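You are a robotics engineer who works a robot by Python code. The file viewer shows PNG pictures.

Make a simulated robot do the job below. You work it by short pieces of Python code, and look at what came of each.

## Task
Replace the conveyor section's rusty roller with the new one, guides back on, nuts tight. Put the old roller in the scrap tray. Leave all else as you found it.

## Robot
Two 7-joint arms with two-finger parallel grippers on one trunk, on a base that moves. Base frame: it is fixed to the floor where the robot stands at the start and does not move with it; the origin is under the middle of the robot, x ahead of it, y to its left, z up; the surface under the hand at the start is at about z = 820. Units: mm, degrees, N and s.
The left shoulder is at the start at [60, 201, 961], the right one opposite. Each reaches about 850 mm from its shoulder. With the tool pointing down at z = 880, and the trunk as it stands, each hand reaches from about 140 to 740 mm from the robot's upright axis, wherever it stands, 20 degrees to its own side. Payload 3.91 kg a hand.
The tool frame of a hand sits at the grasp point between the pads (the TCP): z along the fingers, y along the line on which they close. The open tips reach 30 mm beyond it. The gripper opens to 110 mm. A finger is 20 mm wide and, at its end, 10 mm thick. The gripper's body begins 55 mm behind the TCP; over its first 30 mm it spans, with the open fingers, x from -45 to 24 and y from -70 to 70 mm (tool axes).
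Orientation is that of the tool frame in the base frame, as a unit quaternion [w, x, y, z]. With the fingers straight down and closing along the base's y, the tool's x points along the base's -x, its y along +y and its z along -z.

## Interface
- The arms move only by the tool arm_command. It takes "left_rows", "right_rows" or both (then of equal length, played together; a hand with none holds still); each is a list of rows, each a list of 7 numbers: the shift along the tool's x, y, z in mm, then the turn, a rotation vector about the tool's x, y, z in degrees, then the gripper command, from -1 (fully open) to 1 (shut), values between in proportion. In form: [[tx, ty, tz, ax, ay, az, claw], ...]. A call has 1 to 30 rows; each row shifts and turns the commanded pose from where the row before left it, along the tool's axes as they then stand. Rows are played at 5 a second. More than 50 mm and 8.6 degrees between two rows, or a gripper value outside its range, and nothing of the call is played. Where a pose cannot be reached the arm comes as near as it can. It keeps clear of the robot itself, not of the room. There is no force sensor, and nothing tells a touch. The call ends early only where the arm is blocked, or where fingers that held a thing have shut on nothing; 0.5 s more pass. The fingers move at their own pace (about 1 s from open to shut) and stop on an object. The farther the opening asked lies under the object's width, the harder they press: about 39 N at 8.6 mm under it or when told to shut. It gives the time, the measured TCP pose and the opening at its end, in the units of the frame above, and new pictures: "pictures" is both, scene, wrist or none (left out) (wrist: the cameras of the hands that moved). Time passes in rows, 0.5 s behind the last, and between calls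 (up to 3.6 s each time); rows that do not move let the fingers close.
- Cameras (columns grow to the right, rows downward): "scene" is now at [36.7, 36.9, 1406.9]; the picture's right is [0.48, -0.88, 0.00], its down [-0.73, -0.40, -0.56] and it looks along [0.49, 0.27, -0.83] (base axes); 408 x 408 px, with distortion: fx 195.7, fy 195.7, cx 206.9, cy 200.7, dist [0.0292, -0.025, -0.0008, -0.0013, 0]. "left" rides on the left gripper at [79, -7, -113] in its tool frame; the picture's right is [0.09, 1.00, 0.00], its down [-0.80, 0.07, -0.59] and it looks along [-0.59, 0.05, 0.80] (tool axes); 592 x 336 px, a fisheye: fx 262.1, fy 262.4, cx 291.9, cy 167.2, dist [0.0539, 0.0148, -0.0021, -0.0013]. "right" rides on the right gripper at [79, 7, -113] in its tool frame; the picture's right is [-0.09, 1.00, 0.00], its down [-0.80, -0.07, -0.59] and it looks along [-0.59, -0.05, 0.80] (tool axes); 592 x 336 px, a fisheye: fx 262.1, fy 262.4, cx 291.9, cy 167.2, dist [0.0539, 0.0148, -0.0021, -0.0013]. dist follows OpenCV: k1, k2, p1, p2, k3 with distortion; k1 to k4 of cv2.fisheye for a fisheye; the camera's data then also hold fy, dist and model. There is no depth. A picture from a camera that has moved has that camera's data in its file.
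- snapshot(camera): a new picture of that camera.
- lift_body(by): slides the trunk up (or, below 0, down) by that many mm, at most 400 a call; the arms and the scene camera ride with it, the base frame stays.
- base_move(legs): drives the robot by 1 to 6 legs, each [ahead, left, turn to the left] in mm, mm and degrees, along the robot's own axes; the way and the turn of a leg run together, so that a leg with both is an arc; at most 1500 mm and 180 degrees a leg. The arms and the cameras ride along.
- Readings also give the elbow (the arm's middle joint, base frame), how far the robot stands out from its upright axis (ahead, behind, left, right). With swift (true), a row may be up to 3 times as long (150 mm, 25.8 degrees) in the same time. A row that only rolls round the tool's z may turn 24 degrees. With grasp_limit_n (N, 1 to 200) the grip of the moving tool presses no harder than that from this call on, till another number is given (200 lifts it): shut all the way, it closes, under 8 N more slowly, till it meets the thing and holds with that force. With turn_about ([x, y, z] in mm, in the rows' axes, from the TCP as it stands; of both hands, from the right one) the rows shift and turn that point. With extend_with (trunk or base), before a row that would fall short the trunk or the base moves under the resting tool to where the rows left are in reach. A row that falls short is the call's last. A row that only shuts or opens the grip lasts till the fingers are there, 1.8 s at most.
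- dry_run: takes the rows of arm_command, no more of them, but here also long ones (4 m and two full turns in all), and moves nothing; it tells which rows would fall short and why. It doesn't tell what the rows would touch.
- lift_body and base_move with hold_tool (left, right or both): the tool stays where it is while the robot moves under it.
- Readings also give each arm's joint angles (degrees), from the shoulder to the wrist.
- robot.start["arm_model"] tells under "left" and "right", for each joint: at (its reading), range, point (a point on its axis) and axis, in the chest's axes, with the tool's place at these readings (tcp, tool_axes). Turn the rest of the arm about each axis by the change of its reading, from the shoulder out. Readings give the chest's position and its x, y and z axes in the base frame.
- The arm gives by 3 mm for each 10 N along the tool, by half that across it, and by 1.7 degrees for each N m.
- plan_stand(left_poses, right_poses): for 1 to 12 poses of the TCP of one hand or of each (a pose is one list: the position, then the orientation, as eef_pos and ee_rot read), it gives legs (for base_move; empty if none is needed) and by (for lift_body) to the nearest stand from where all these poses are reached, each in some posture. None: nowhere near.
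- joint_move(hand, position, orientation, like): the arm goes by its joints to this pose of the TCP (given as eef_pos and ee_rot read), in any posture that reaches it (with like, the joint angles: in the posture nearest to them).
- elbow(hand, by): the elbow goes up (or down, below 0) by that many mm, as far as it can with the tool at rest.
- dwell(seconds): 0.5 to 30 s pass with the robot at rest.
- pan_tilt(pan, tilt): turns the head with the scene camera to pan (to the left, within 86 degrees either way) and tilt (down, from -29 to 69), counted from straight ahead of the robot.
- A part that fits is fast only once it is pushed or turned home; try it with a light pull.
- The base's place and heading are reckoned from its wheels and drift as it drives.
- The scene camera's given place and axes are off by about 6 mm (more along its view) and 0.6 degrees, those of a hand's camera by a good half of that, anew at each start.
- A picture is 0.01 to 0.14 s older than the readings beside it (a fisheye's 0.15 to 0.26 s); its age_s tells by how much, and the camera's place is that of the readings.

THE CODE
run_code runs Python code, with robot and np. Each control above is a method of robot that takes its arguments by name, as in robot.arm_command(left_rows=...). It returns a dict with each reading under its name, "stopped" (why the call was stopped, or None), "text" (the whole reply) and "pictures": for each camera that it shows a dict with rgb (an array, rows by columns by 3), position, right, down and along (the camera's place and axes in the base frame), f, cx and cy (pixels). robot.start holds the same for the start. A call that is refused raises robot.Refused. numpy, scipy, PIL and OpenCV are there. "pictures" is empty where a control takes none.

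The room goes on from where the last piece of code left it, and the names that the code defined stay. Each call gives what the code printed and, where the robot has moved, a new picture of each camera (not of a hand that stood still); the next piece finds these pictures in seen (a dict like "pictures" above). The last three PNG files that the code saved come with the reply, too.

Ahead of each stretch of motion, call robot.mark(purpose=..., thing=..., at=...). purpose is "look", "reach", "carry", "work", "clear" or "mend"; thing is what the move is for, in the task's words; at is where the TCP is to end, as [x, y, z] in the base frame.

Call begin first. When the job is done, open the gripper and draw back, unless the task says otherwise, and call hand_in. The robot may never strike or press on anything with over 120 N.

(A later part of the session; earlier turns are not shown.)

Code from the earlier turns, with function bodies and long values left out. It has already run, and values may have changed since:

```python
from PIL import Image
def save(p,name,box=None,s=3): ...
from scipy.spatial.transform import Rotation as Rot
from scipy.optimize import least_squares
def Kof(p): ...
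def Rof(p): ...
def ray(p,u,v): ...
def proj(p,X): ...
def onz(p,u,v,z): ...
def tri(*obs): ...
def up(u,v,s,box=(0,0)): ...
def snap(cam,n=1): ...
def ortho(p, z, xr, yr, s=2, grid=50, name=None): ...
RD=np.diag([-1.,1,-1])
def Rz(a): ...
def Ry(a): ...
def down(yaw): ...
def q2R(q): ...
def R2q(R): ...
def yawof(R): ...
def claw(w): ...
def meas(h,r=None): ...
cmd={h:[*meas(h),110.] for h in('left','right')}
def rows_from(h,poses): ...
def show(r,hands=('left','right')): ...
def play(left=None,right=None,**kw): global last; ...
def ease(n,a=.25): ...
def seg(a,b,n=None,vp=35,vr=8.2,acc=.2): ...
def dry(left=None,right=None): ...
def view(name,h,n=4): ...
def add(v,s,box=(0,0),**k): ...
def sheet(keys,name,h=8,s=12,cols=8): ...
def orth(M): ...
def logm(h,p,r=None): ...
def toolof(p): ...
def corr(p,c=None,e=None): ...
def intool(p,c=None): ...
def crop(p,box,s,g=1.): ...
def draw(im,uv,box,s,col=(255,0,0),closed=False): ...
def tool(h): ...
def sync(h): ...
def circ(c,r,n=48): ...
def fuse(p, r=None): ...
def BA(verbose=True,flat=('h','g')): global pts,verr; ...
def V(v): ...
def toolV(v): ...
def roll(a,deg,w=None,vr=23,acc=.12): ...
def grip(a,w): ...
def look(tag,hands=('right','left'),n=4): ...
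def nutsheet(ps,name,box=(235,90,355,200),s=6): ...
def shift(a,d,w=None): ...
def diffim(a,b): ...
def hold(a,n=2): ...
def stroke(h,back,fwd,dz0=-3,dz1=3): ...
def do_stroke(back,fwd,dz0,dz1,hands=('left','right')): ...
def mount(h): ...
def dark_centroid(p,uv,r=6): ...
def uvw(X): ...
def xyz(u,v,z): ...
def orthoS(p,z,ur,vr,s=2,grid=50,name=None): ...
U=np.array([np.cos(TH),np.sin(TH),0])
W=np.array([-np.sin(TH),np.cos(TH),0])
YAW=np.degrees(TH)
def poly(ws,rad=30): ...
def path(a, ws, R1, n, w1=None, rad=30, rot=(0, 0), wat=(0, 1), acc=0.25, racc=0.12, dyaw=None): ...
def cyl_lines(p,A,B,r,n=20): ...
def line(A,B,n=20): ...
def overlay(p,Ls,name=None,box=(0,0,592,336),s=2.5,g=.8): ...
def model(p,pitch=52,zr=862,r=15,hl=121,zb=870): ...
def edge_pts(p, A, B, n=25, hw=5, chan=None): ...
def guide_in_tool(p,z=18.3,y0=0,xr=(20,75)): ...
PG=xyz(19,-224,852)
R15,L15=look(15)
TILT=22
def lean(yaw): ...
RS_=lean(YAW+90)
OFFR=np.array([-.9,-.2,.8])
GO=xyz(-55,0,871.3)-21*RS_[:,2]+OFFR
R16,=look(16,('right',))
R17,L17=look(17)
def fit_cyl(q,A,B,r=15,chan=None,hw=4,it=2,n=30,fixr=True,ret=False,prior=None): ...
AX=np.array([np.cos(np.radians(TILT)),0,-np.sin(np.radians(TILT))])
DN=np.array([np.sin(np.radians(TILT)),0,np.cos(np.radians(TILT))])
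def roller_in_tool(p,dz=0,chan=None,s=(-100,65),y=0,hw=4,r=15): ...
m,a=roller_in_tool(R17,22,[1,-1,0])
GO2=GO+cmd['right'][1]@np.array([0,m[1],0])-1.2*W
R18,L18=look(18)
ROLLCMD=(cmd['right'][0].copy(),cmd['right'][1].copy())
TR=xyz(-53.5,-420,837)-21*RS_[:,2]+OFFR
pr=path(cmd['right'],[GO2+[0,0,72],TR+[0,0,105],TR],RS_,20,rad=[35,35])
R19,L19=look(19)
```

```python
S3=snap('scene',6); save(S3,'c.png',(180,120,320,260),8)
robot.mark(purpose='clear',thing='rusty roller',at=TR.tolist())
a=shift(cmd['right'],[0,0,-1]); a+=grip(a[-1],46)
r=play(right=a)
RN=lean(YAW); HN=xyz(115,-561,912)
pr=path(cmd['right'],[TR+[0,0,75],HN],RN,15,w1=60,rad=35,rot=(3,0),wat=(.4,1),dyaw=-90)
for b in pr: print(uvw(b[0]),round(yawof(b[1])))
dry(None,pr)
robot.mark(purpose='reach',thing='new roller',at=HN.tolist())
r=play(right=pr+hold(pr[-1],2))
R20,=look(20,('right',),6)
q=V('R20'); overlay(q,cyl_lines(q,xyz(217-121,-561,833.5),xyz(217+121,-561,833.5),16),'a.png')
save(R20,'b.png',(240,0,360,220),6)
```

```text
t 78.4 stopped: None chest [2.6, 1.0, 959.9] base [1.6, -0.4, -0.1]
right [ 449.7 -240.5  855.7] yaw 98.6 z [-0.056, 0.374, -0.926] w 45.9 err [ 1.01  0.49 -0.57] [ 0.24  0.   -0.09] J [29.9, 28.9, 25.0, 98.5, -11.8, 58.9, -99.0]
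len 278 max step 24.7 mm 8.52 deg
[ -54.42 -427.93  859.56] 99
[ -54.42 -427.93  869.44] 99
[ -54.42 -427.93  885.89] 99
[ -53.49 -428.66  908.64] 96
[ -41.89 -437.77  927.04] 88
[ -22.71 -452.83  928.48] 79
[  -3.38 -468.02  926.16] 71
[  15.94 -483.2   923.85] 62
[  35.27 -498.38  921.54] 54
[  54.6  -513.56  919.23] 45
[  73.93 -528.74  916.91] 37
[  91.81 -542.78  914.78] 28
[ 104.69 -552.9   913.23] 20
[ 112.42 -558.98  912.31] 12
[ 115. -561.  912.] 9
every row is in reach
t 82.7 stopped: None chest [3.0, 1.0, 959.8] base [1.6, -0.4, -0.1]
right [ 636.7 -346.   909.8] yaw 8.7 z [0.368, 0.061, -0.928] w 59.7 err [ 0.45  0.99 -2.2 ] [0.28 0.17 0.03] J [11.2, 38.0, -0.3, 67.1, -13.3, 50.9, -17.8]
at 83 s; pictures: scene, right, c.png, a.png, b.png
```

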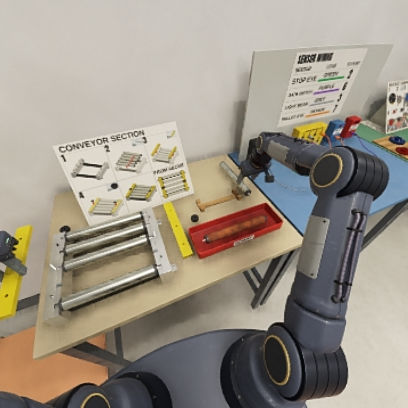

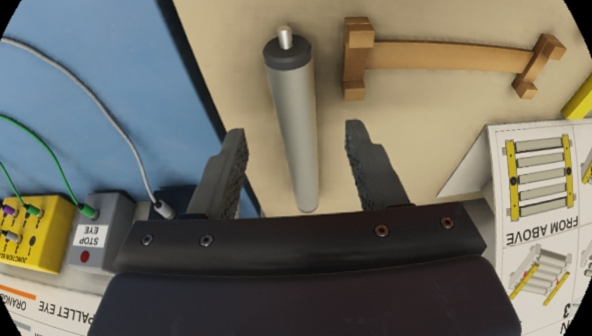

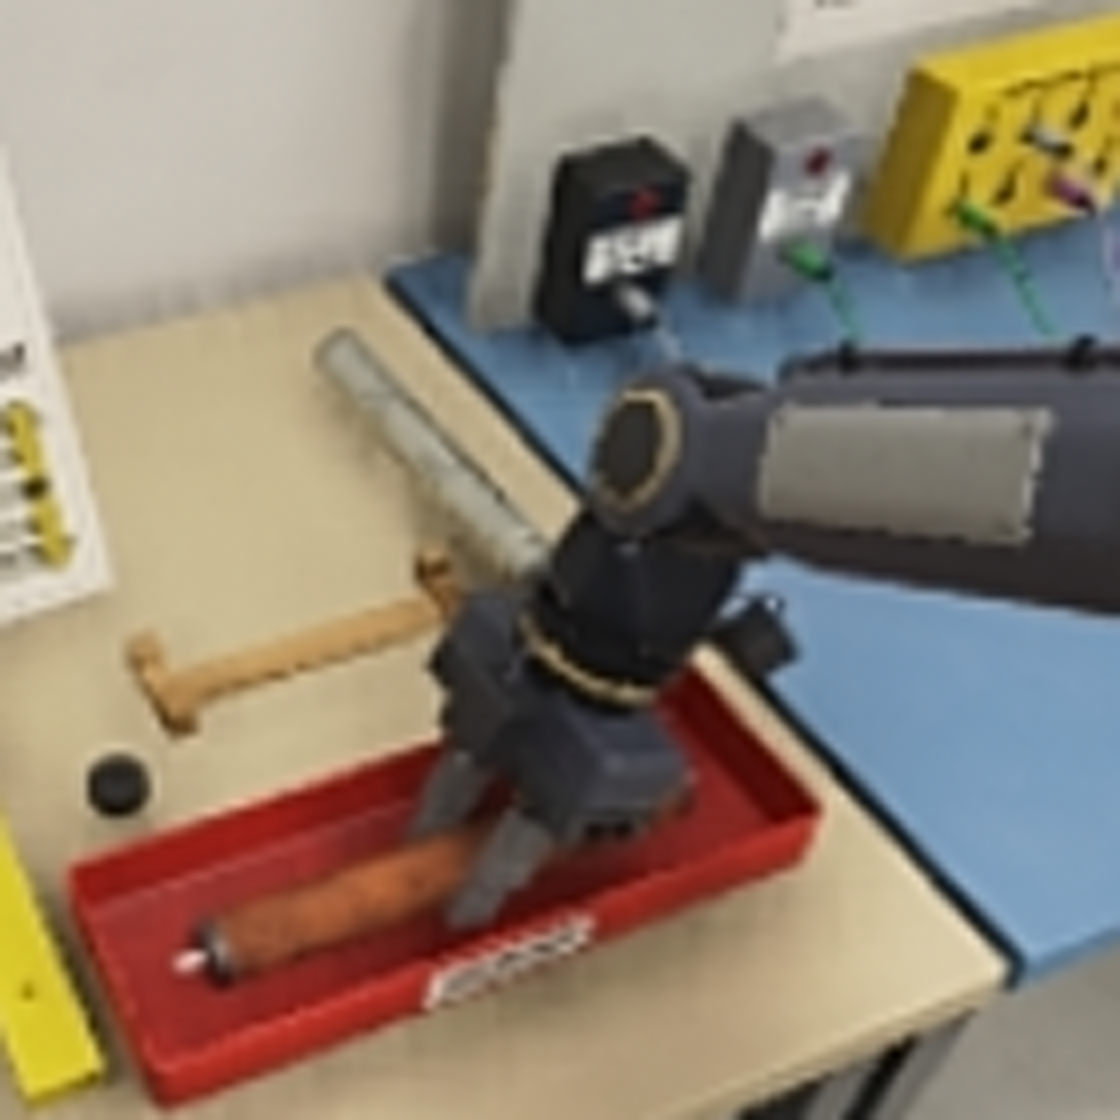

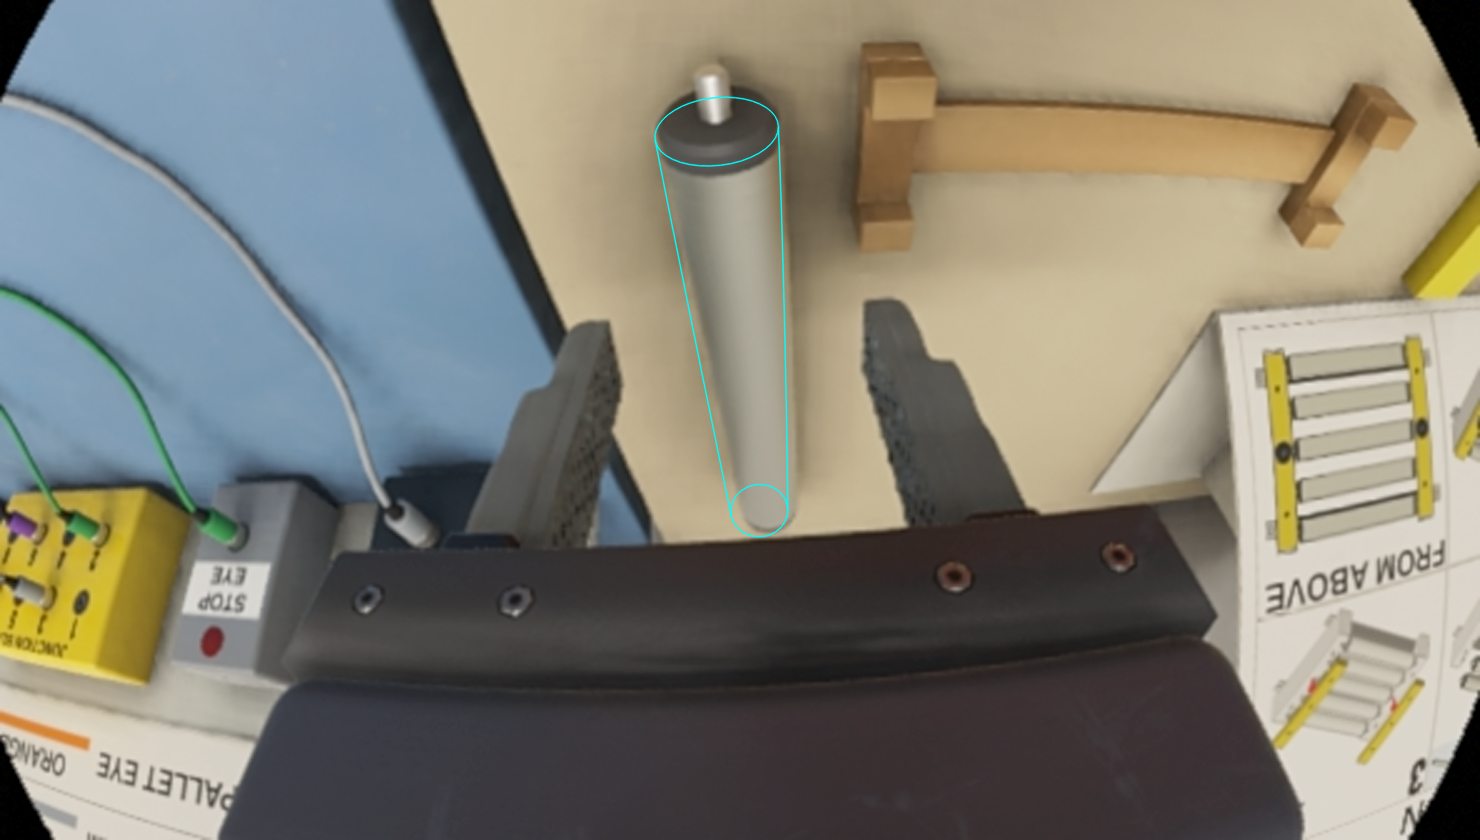

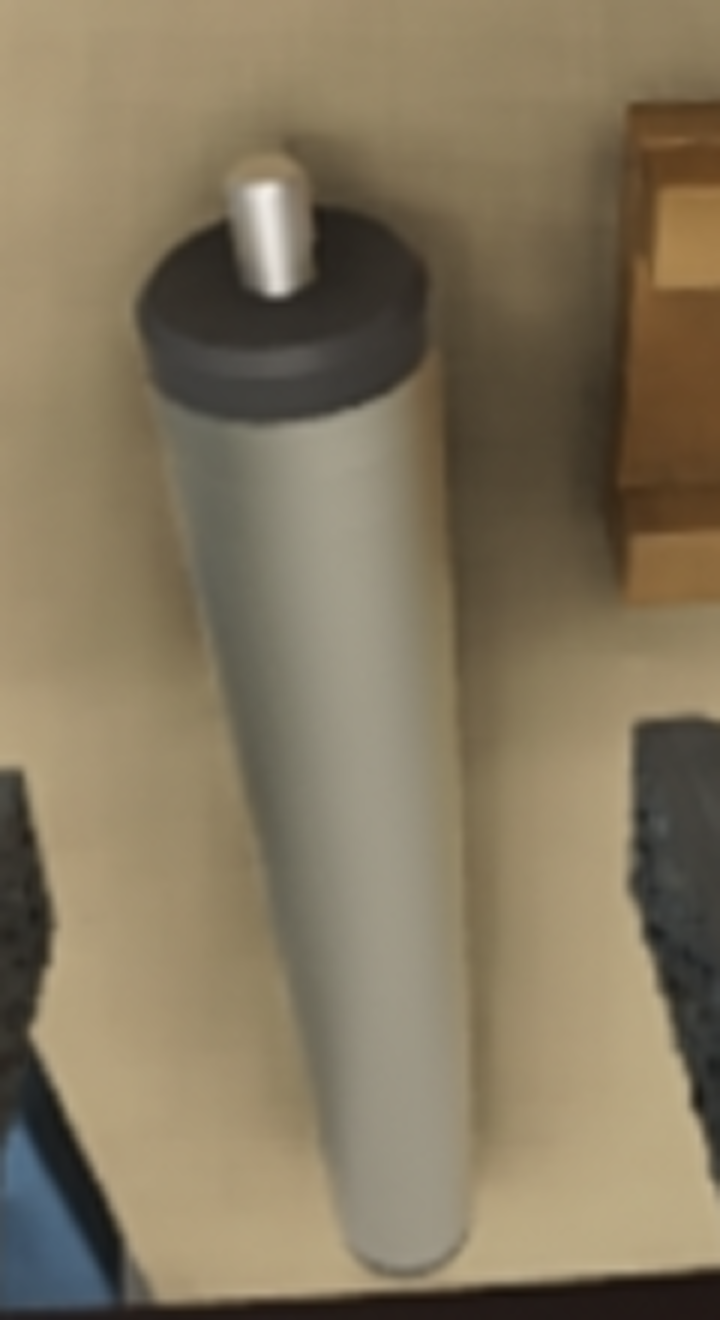

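```python
print('tube ends',uvw(onz(V('R12'),*up(851,208,2.5),886.6)),uvw(onz(V('L12'),*up(608,195,2.5),886.6)))
q=V('R20'); b=(240,0)
print('near boundary',uvw(onz(q,*up(285,421,6,b),849.5)),'far top',uvw(onz(q,*up(407,1272,6,b),849.5)),'tip',uvw(onz(q,*up(266,176,6,b),833.5)))
for pair in(((137,312),(430,285)),((262,880),(463,870)),((346,1225),(468,1215))):
    X=[uvw(onz(q,*up(*uv,6,b),833.5)) for uv in pair]; print(X,(X[0]+X[1])/2,X[1][1]-X[0][1])
print('plug',uvw(tri((q,*up(392,507,2.5)),(V('R15'),*up(50,735,2.5)),(S3,*up(650,315,8,(180,120))))[0]))
print('cable',[uvw(onz(q,*up(*uv,2.5),821)) for uv in((330,360),(250,260),(150,160))])
print('box corner',uvw(onz(S3,*up(565,343,8,(180,120)),820)),'board',uvw(onz(S3,*up(478,330,8,(180,120)),820)))
A_,B_=xyz(214.5-113,-560.9,833.5),xyz(214.5+113,-557.5,833.5)
overlay(q,cyl_lines(q,A_,B_,16),'a.png',(240,0,360,220),6)
```

```text
tube ends [ -60.47 -113.64  886.6 ] [-59.19 113.62 886.6 ]
near boundary [  99.09 -561.01  849.5 ] far top [ 329.17 -555.86  849.5 ] tip [  79.58 -560.69  833.5 ]
[array([  94.42, -576.13,  833.5 ]), array([  94.45, -544.65,  833.5 ])] [  94.43 -560.39  833.5 ] 31.485323302019196
[array([ 199.68, -573.91,  833.5 ]), array([ 201.16, -542.04,  833.5 ])] [ 200.42 -557.97  833.5 ] 31.867574408138353
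[array([ 337.15, -569.34,  833.5 ]), array([ 336.42, -540.8 ,  833.5 ])] [ 336.78 -555.07  833.5 ] 28.54075542846863
plug [ 263.1  -745.79  857.19]
cable [array([ 186.47, -737.05,  821.  ]), array([ 124.32, -734.57,  821.  ]), array([  73.6 , -742.99,  821.  ])]
box corner [ 310.85 -721.95  820.  ] board [ 347.79 -676.32  820.  ]
at 83 s; pictures: a.png
```

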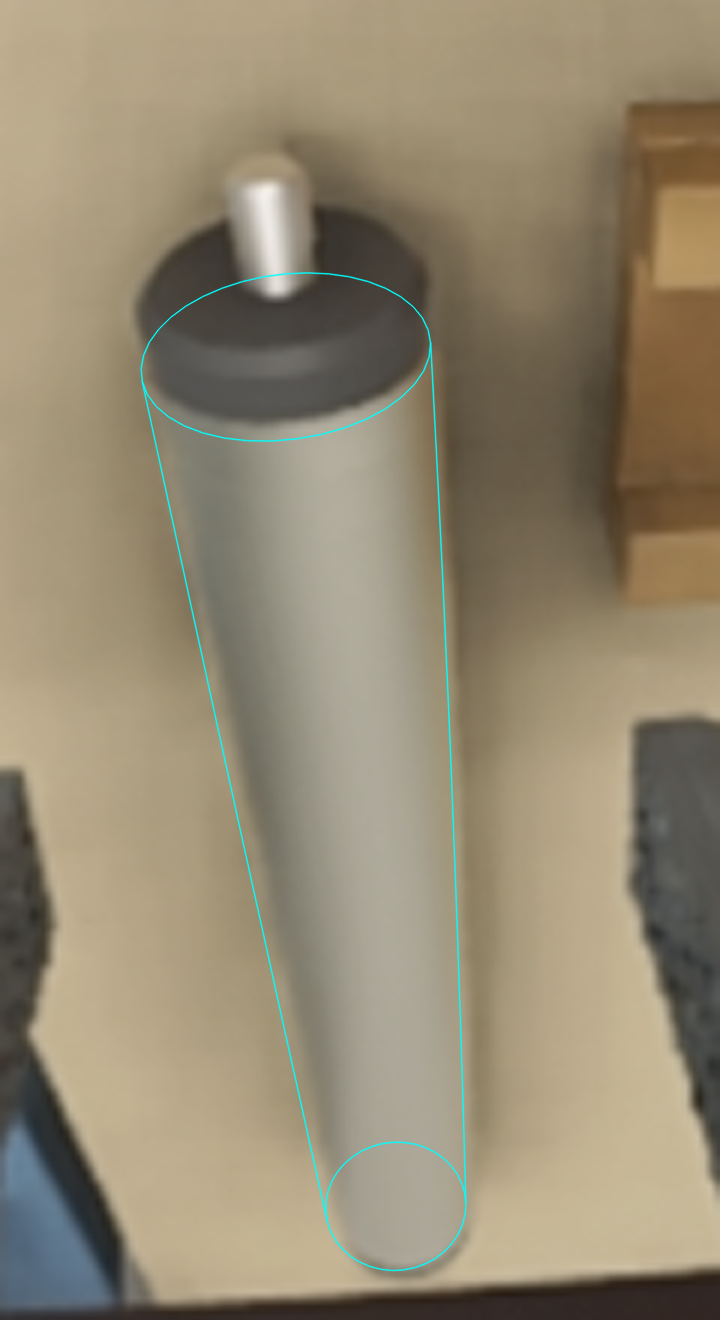

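```python
Pm,Rm=R20['tool']; off=cmd['right'][0]-Pm; print(off,Rot.from_matrix(Rm@cmd['right'][1].T).as_rotvec(degrees=True))
RN2=lean(YAW+1.15); GN=xyz(212.9,-557.8,833.7)-21*RN2[:,2]+[off[0],off[1],1.6]
pr=path(cmd['right'],[GN+[0,0,32]-8*U,GN],RN2,6,w1=48,rad=30,wat=(.3,1))
dry(None,pr)
robot.mark(purpose='reach',thing='new roller',at=GN.tolist())
r=play(right=pr+hold(pr[-1],2))
R21,=look(21,('right',),6)
print(uvw(R21['tool'][0]+21*R21['tool'][1][:,2]))
q=intool(R21); c=np.array([0,0,21.]); overlay(q,cyl_lines(q,c-113.6*AX,c+113.6*AX,16),'a.png')
save(R21,'b.png',None,2.5)
```

```text
[-0.49 -1.67  2.97] [0.24 0.16 0.14]
len 114 max step 25.4 mm 0.22 deg
every row is in reach
t 84.5 stopped: None chest [3.2, 1.0, 959.8] base [1.6, -0.4, -0.1]
right [ 726.3 -329.7  852.3] yaw 10.0 z [0.367, 0.069, -0.928] w 48.0 err [ 2.    2.37 -2.47] [0.27 0.15 0.17] J [10.3, 58.9, 0.3, 39.8, -12.9, 57.5, -19.2]
[ 214.07 -557.17  832.15]
at 85 s; pictures: scene, right, a.png, b.png
```

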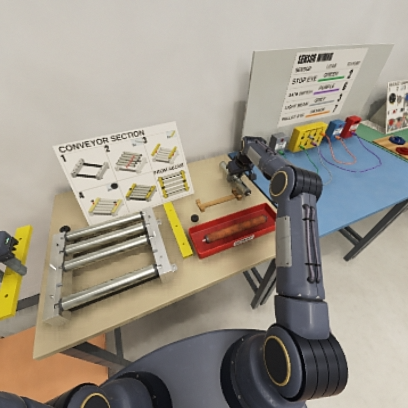

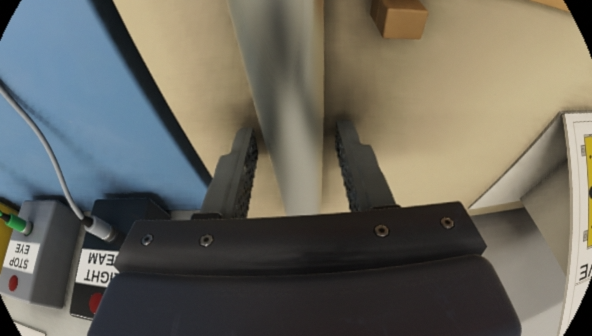

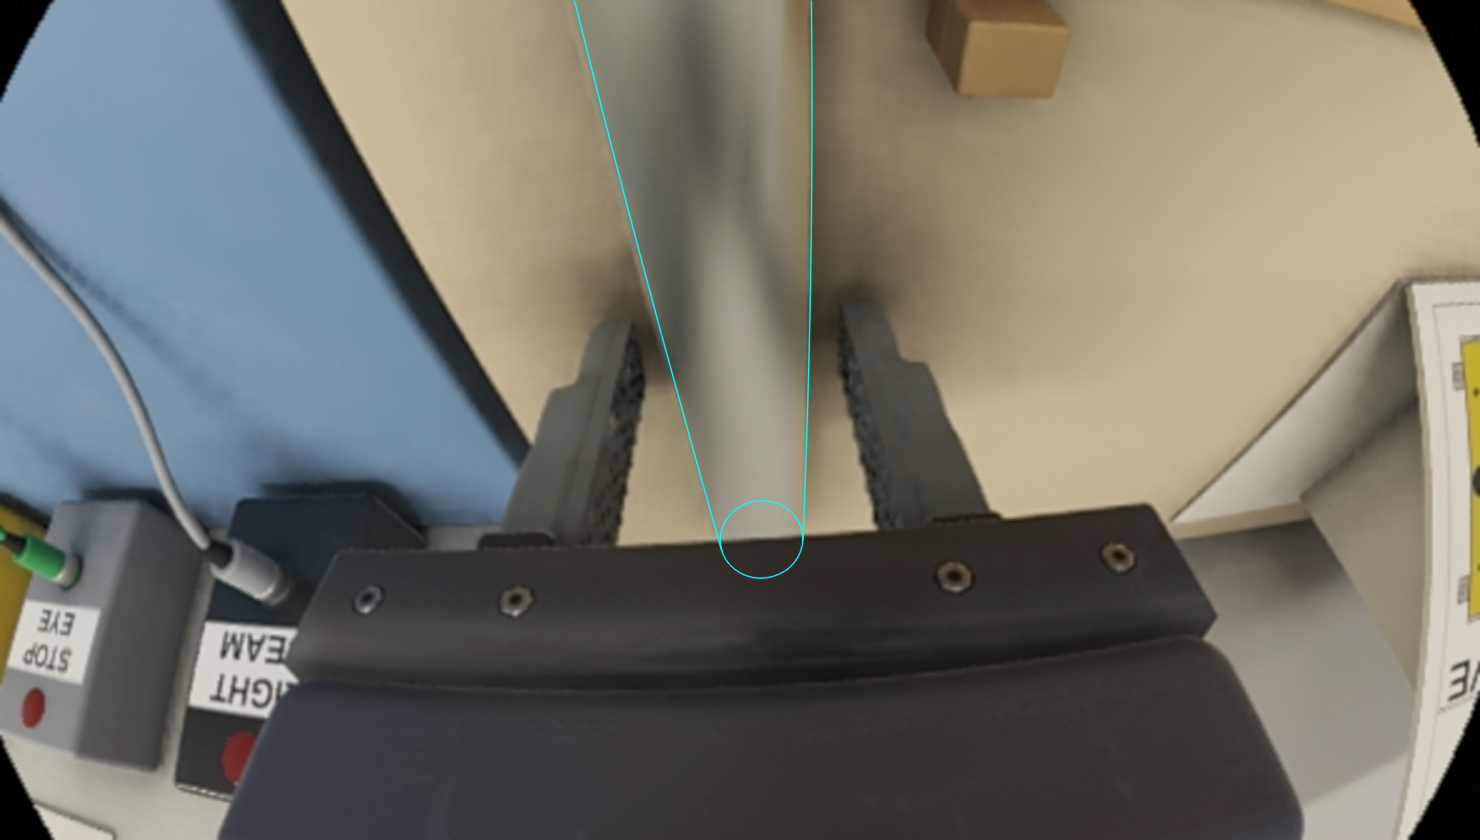

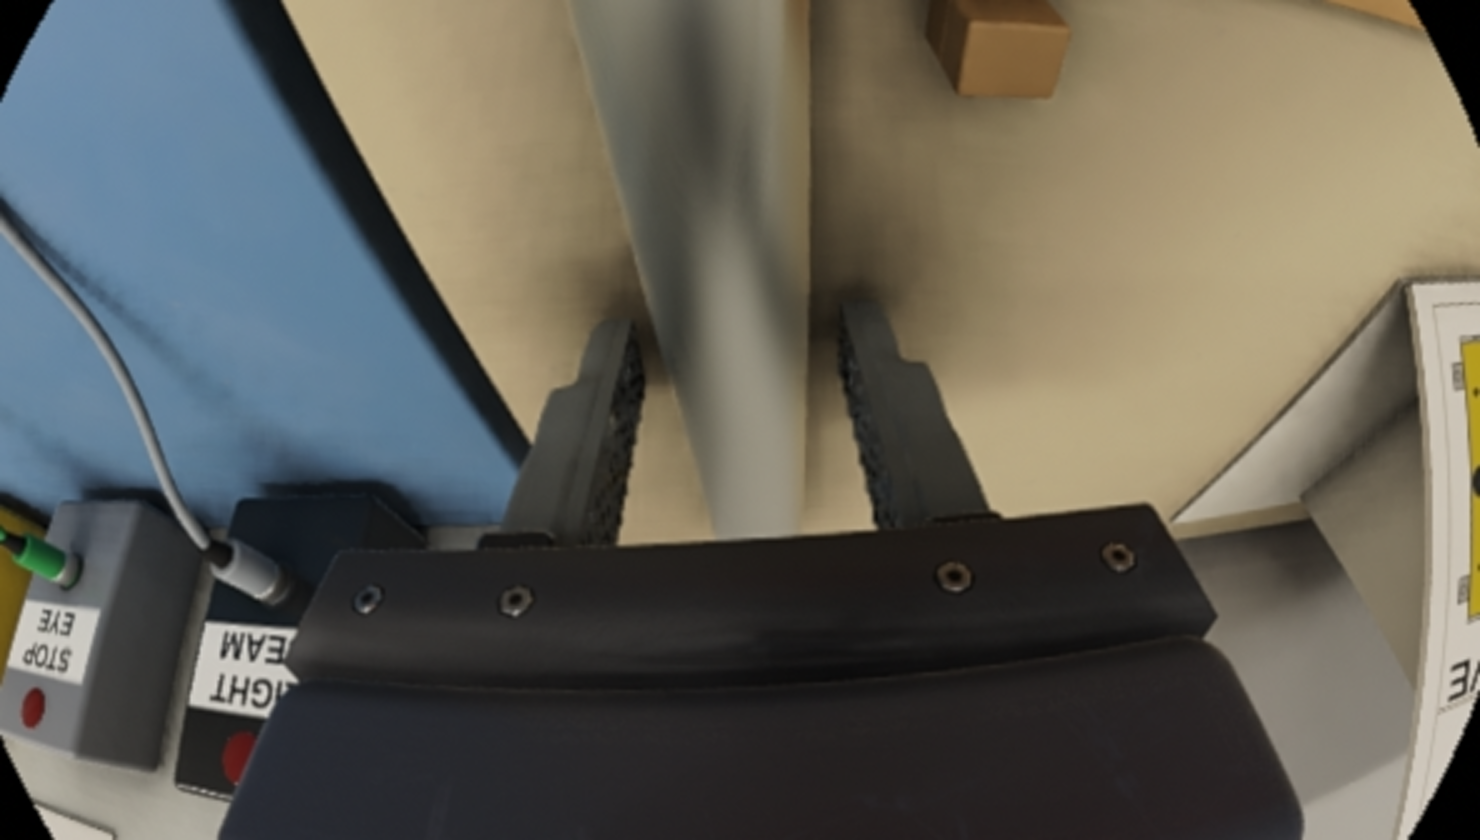

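```python
a=shift(cmd['right'],-1*U-.7*W+[0,0,1],42); a+=grip(a[-1],0)
robot.mark(purpose='reach',thing='new roller',at=a[-1][0].tolist())
r=play(right=a)
R22,=look(22,('right',))
assert 29<r['right_width']<34
HS=ROLLCMD[0]+[0,0,20]
pr=path(cmd['right'],[cmd['right'][0]+[0,0,70],xyz(45,-490,965),ROLLCMD[0]+[0,0,78],HS],ROLLCMD[1],26,rad=[30,100,30],rot=(3,5),acc=.22,dyaw=88.85)
for b in pr:
    c=b[0]+21*b[1][:,2]; ax=b[1]@AX; print(uvw(c),uvw(c-136*ax),round(yawof(b[1])))
dry(None,pr)
robot.mark(purpose='carry',thing='new roller',at=HS.tolist())
r=play(right=pr+hold(pr[-1],2))
R23,L23=look(23,n=6)
print(uvw(R23['tool'][0]+21*R23['tool'][1][:,2]))
save(diffim(R22,R23),'a.png',None,2)
save(L23,'b.png',(0,0,300,200),5)
S4=snap('scene',6); save(S4,'c.png',(40,190,200,330),8)
```

```text
t 85.6 stopped: None chest [2.5, -0.6, 959.8] base [1.6, -0.4, -0.1]
right [ 724.1 -331.2  852.5] yaw 9.8 z [0.365, 0.063, -0.929] w 30.9 err [ 0.68  1.71 -3.27] [-0.06  0.23 -0.01] J [10.2, 58.4, 0.1, 40.5, -13.1, 57.2, -19.2]
len 763 max step 37.6 mm 5.61 deg
[ 211.16 -560.08  839.59] [ 347.14 -557.35  839.59] 10
[ 211.16 -560.08  849.45] [ 347.14 -557.35  849.45] 10
[ 211.16 -560.08  865.9 ] [ 347.14 -557.35  865.9 ] 10
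[ 209.74 -559.27  888.78] [ 345.61 -553.46  888.78] 11
[ 192.4  -551.06  910.1 ] [ 327.57 -536.04  910.1 ] 15
[ 160.47 -536.19  918.82] [ 293.54 -508.1   918.82] 21
[ 126.81 -520.4   927.11] [ 256.49 -479.44  927.11] 26
[  95.31 -500.27  934.59] [ 220.37 -446.83  934.59] 32
[  68.82 -473.31  940.38] [ 188.06 -407.9   940.38] 37
[  48.75 -440.92  944.19] [ 161.02 -364.17  944.19] 43
[  35.1  -405.18  946.09] [ 139.33 -317.82  946.09] 49
[  26.17 -367.96  946.64] [ 121.37 -270.84  946.64] 54
[  17.9  -330.63  946.99] [ 103.15 -224.66  946.99] 60
[   9.58 -293.35  947.34] [  84.06 -179.56  947.34] 65
[   1.22 -256.14  947.69] [  64.22 -135.62  947.69] 71
[  -7.18 -219.    948.04] [ 43.74 -92.89 948.04] 77
[ -15.6  -181.92  948.39] [ 22.75 -51.44 948.39] 82
[ -24.04 -144.92  948.74] [  1.37 -11.31 948.74] 88
[ -32.5  -107.99  949.09] [-20.19  27.45 949.09] 93
[-40.73 -71.14 949.44] [-37.65  64.83 949.44] 97
[-48.26 -35.98 949.77] [-48.26 100.02 949.77] 99
[-53.97  -8.63 942.8 ] [-53.97 127.37 942.8 ] 99
[-55.51  -1.28 921.7 ] [-55.51 134.72 921.7 ] 99
[-55.51  -1.26 905.25] [-55.51 134.74 905.25] 99
[-55.51  -1.26 895.39] [-55.51 134.74 895.39] 99
[-55.51  -1.26 892.1 ] [-55.51 134.74 892.1 ] 99
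every row is in reach
t 92.2 stopped: None chest [1.7, 2.3, 962.0] base [1.6, -0.4, -0.1]
right [386.9 173.5 912.1] yaw 98.7 z [-0.059, 0.374, -0.925] w 30.9 err [2.45 0.64 0.53] [0.24 0.15 0.03] J [-26.9, 47.8, 26.8, 87.4, -20.5, 50.9, -38.8]
[-53.26   0.29 892.38]
at 92 s; pictures: scene, right, a.png, b.png, c.png
```

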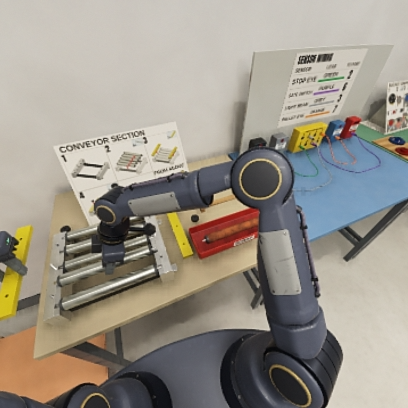

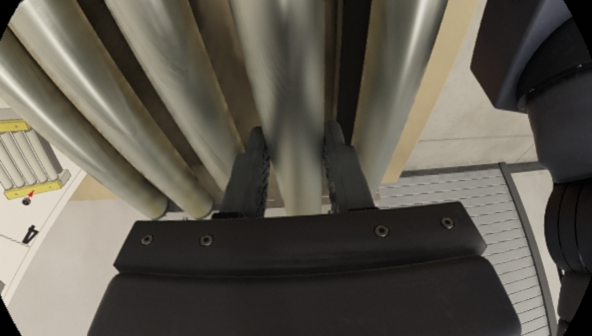

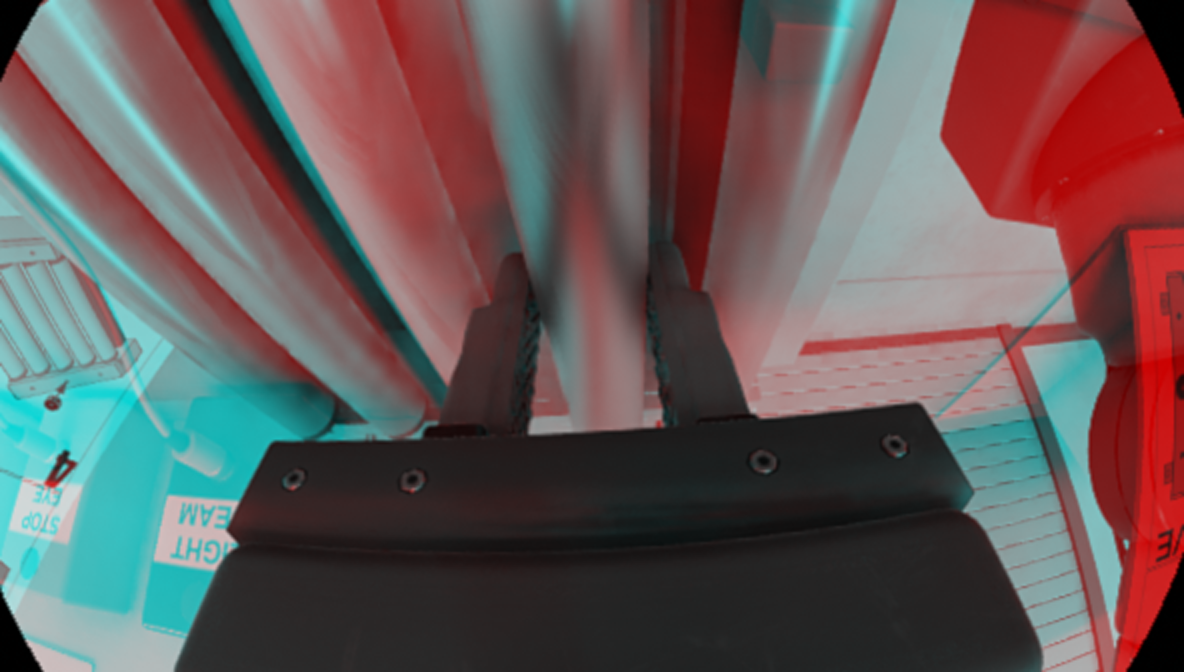

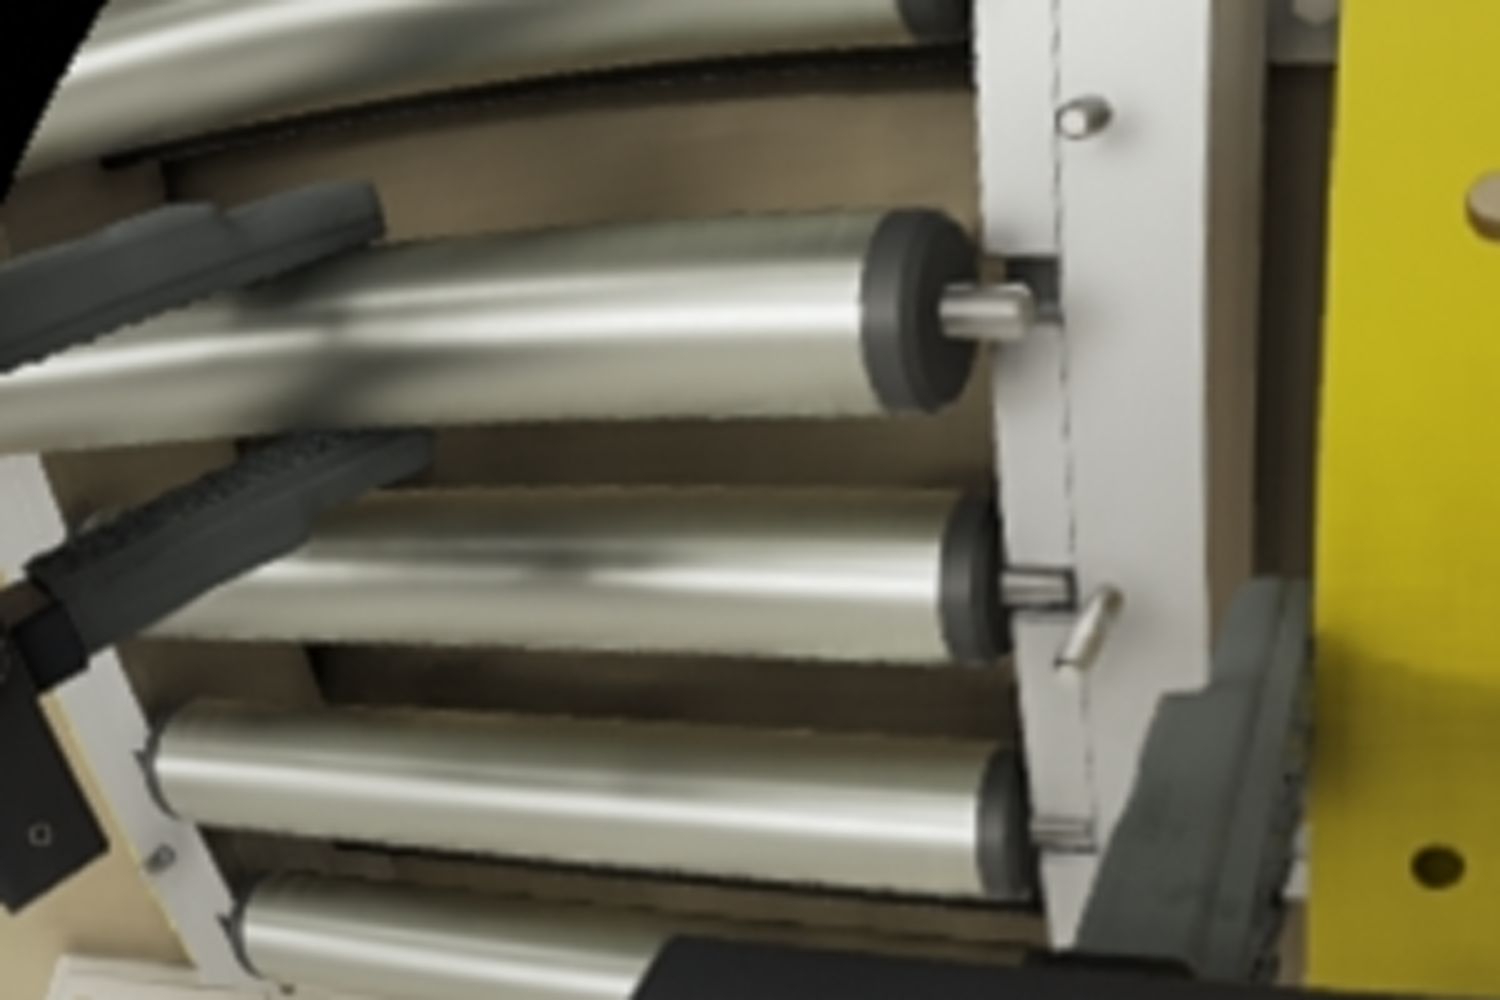

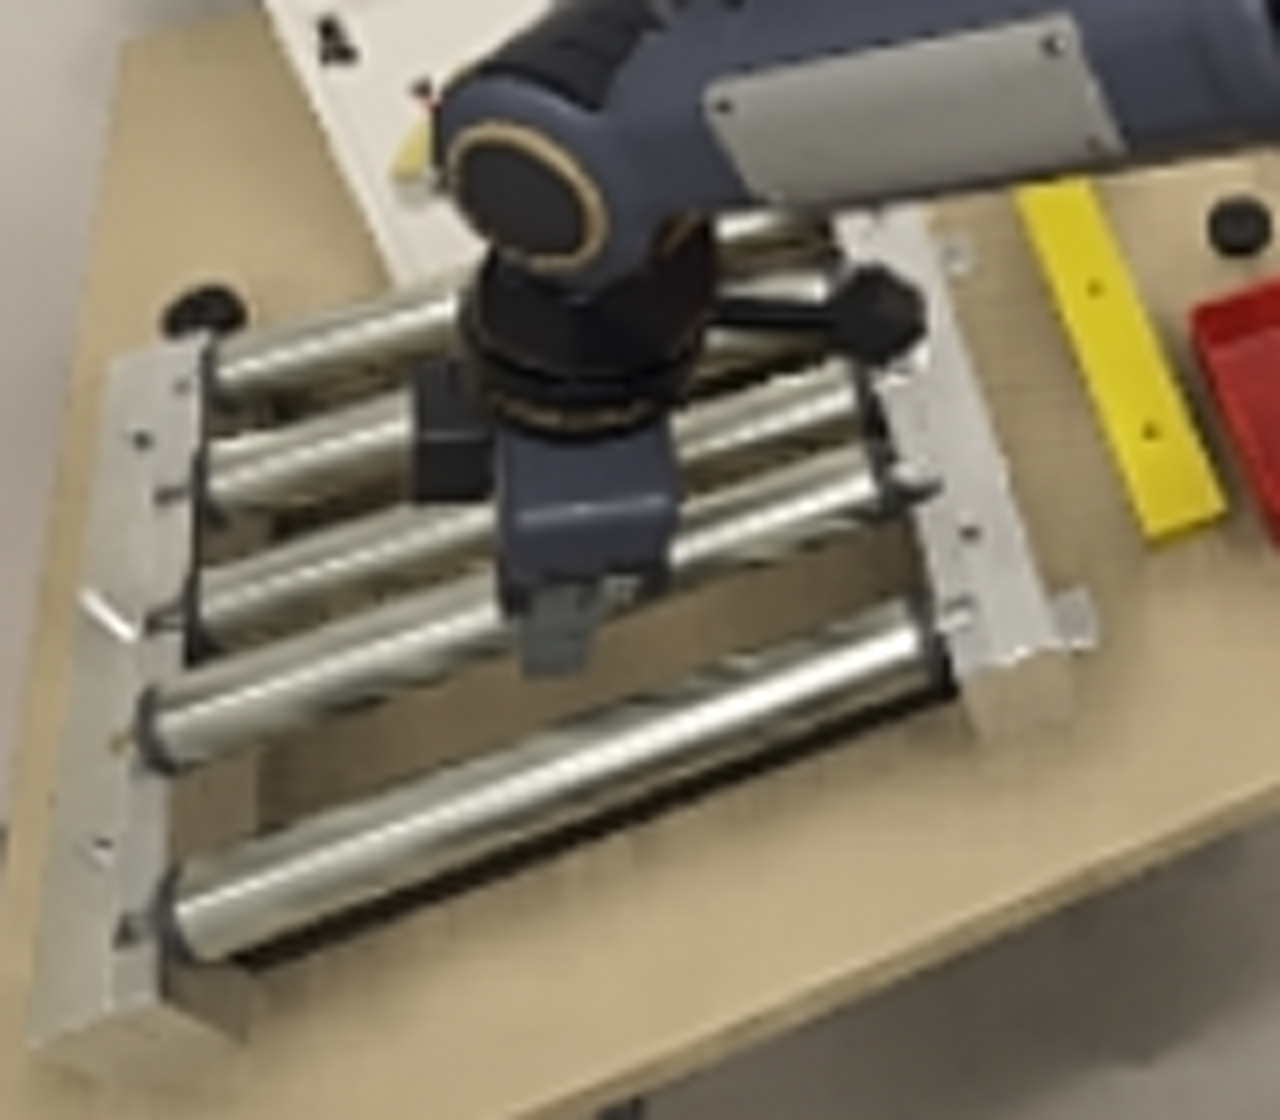

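```python
def rmodel(q,u,v,z,yaw=0):
    d=lambda s:xyz(u-s*np.radians(yaw),v+s,z)
    return cyl_lines(q,d(-113.6),d(113.6),16)+cyl_lines(q,d(120),d(135),4)
def capfit(p,q,u0,z,v0=0):
    # boundary cap/tube on top of the roller, and both silhouettes near the left end
    e=edge_pts(dict(q,rgb=p['rgb']),xyz(u0-5,113.6+v0,z+15.5),xyz(u0+5,113.6+v0,z+15.5),9,3,[1,0,0])
    X=np.array([uvw(onz(q,*uv,z+15.7)) for uv in e]); out=[X[:,1].mean()]
    for va,vb in((85,110),(30,60)):
        Ls=cyl_lines(q,xyz(u0,va,z),xyz(u0,vb,z),16)[:2]
        o=[np.median([uvw(onz(q,*uv,l[0][2]))[0] for uv in edge_pts(dict(q,rgb=p['rgb']),l[0],l[-1],15,3,[.5,.5,0] if p is not L17 else [1,-1,0])])-uvw(l[0])[0] for l in Ls]
        out+=[u0+np.mean(o),o[0]-o[1]]
    return np.array(out)
q=V('L17')
print('old',capfit(L17,q,-55,871))
for z in(891,892,893,894): print('new',z,capfit(L23,q,-54,z))
box=(150,20,230,100)
Image.fromarray(np.hstack([overlay(q,rmodel(q,-55,0,871),None,box,10),overlay(dict(q,rgb=L23['rgb']),rmodel(q,-55,0,892.5),None,box,10)])).save('a.png')
save(diffim(R17,R23),'b.png',None,2.5)
save(diffim(R18,R23),'c.png',(200,0,400,220),6)
```

```text
old [112.3  -53.91  -0.28 -54.01  -0.36]
new 891 [113.27 -53.84  -0.05 -54.03   0.11]
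new 892 [113.74 -53.97  -0.52 -54.3    0.01]
new 893 [114.21 -54.18  -0.74 -54.57  -0.16]
new 894 [114.69 -54.62  -0.57 -54.81  -0.36]
at 92 s; pictures: a.png, b.png, c.png
```

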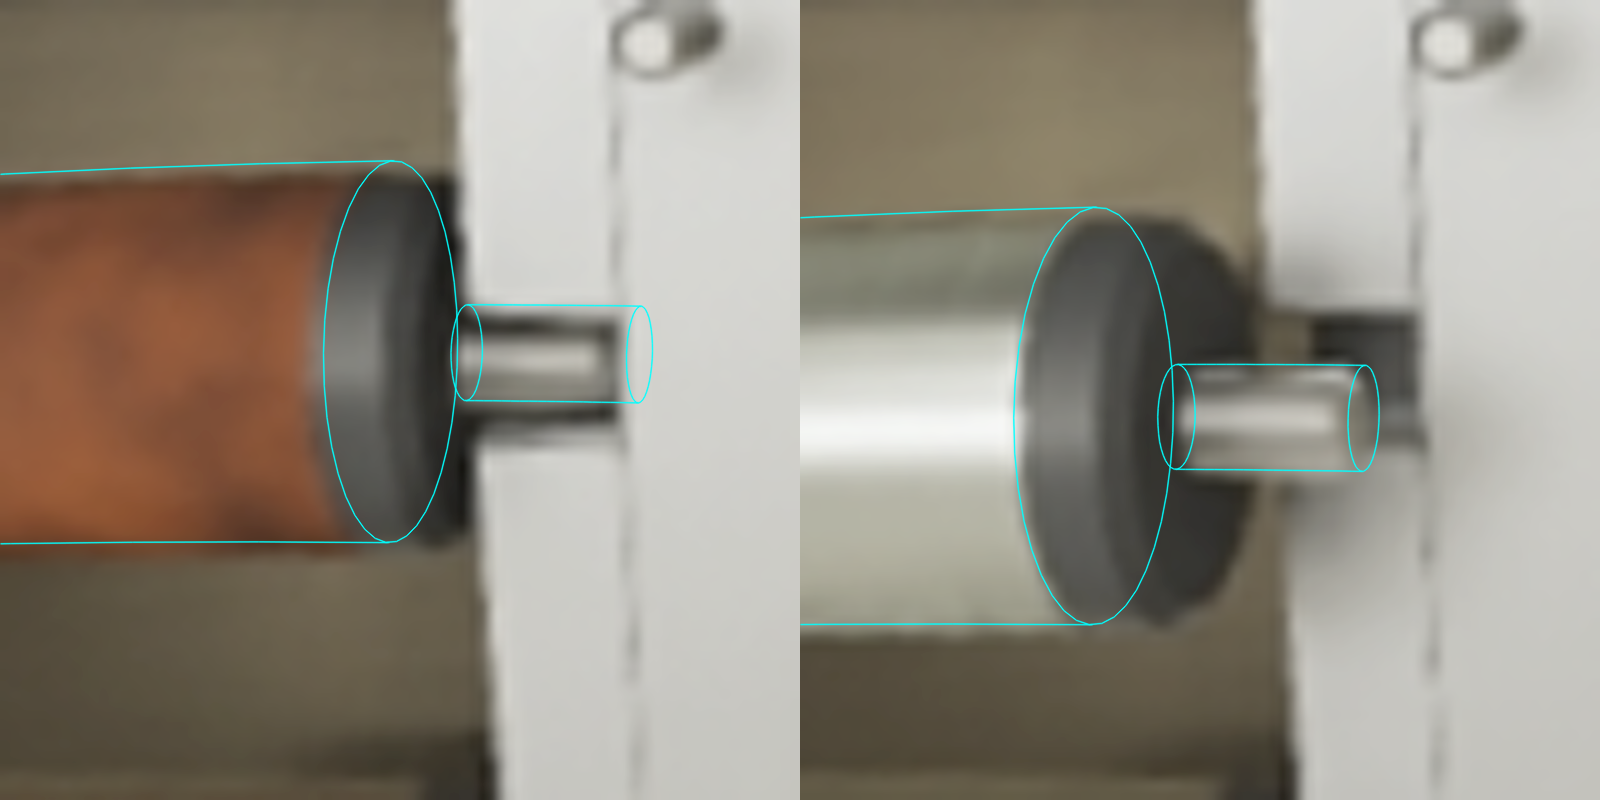

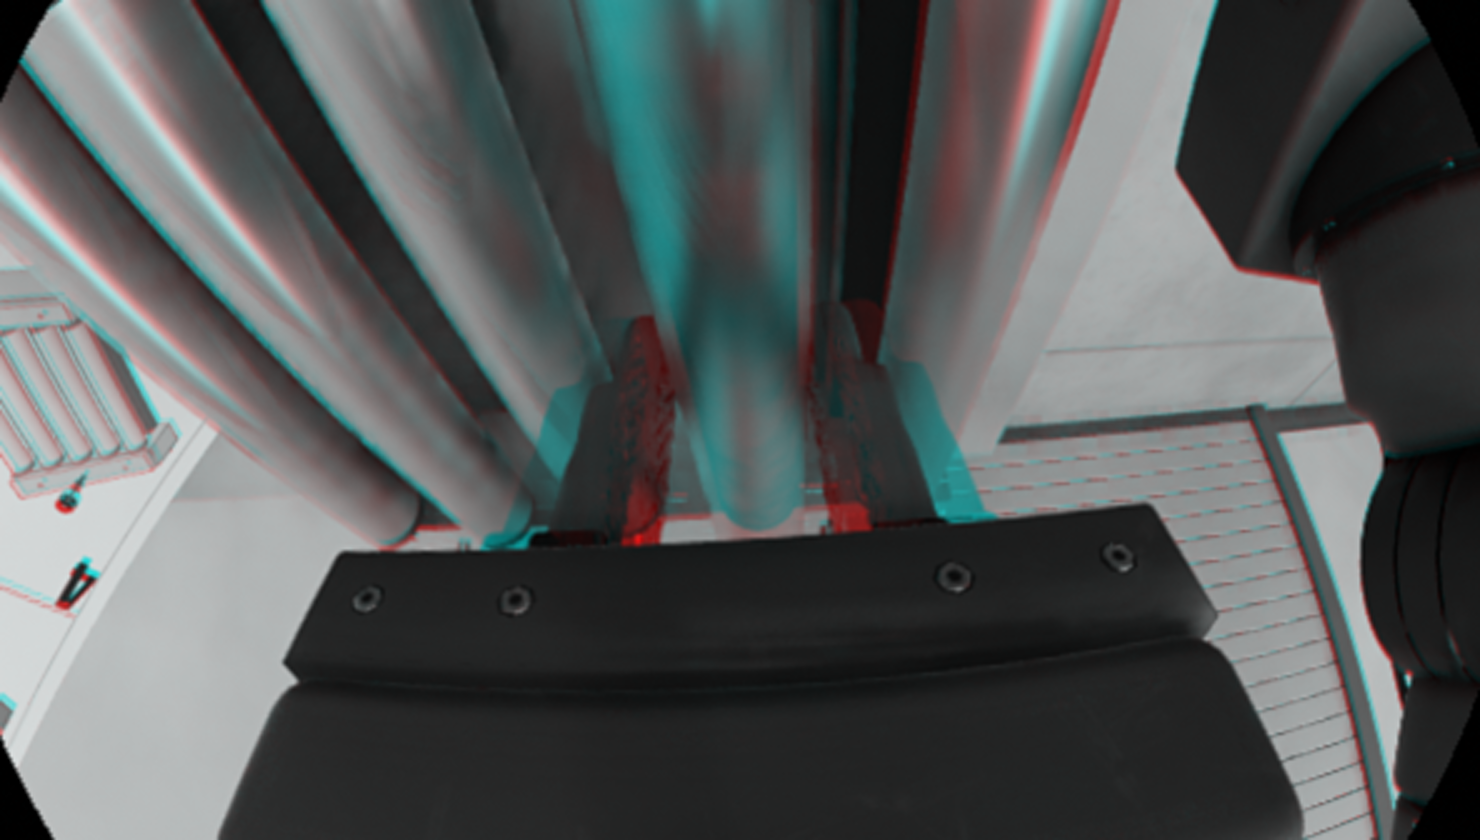

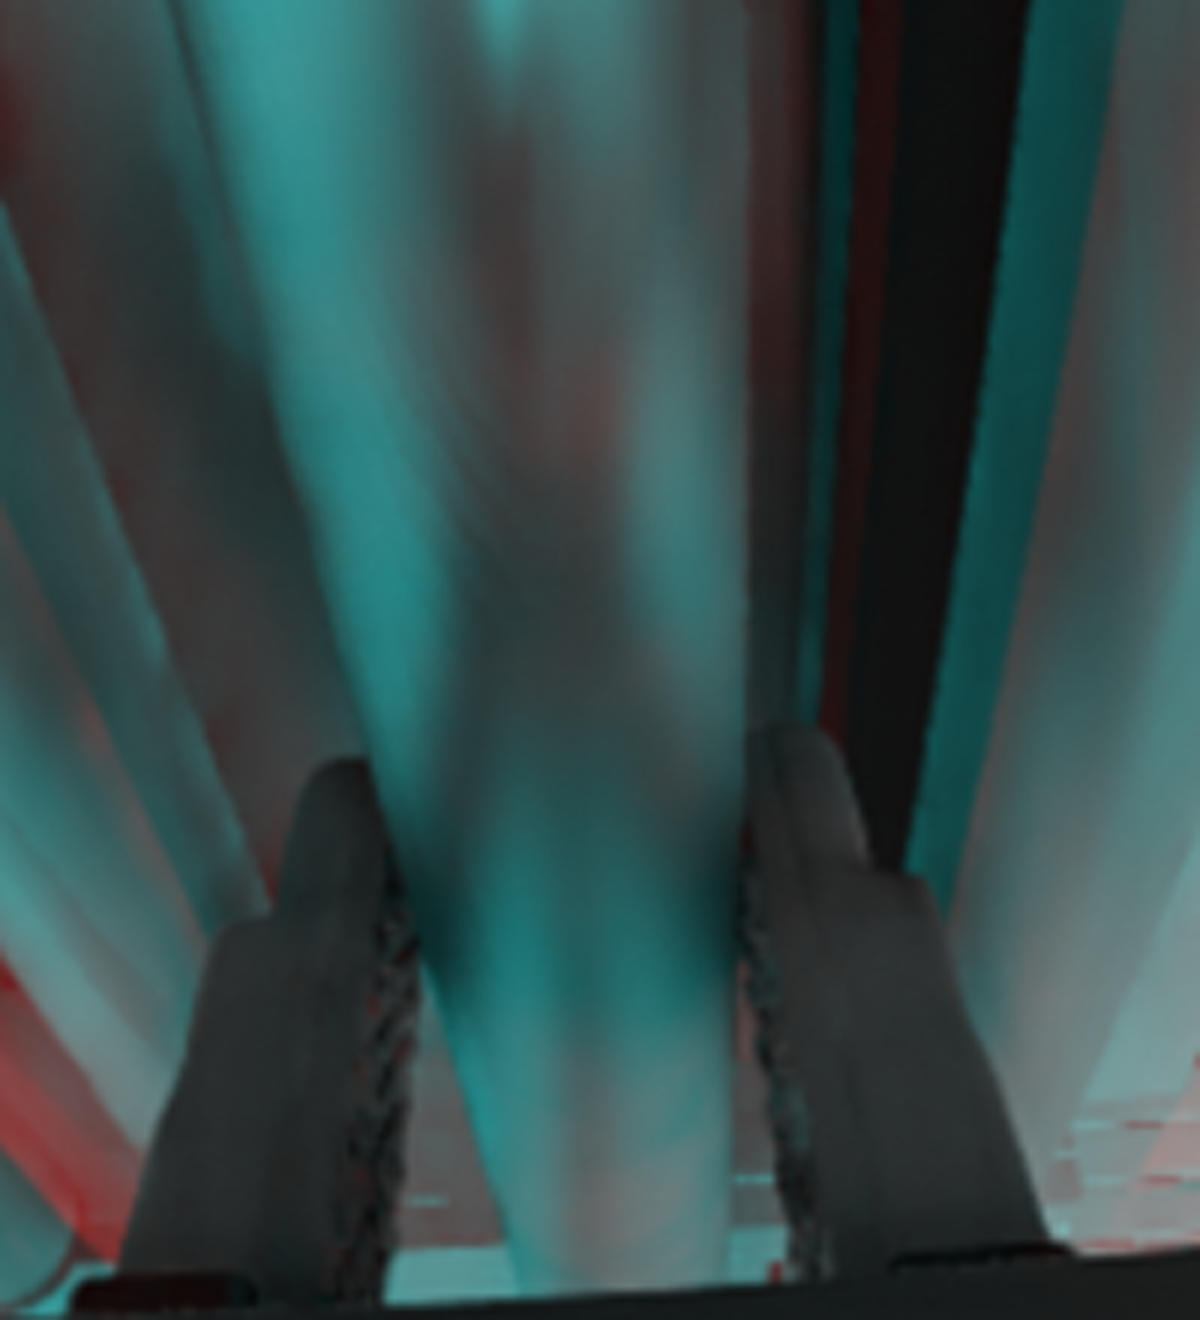

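```python
T_=ROLLCMD[0]-1.4*W
pr=[(T_+[0,0,z],ROLLCMD[1],0) for z in(17,13,9,5,2,-.5)]
robot.mark(purpose='carry',thing='new roller (into the slots)',at=T_.tolist())
r=play(right=pr+hold(pr[-1],2))
R24,L24=look(24,n=6)
print(uvw(R24['tool'][0]+21*R24['tool'][1][:,2]))
print(capfit(L24,V('L17'),-54.5,871))
box=(150,20,230,140)
Image.fromarray(np.hstack([crop(L17,box,9,.8),crop(L24,box,9,.8)])).save('a.png')
save(diffim(R18,R24),'b.png',None,2.5)
S5=snap('scene',6); save(S5,'c.png',(40,190,200,330),8)
```

```text
t 93.8 stopped: None chest [1.7, 2.3, 962.1] base [1.6, -0.4, -0.1]
right [385.3 173.9 892.3] yaw 98.6 z [-0.056, 0.369, -0.928] w 30.9 err [0.64 2.43 1.23] [-0.08 -0.02 -0.08] J [-26.7, 49.2, 25.8, 88.8, -21.4, 48.2, -38.8]
[-54.64  -0.12 872.45]
[111.62 -53.66   0.39 -53.37  -0.36]
at 94 s; pictures: scene, right, a.png, b.png, c.png
```

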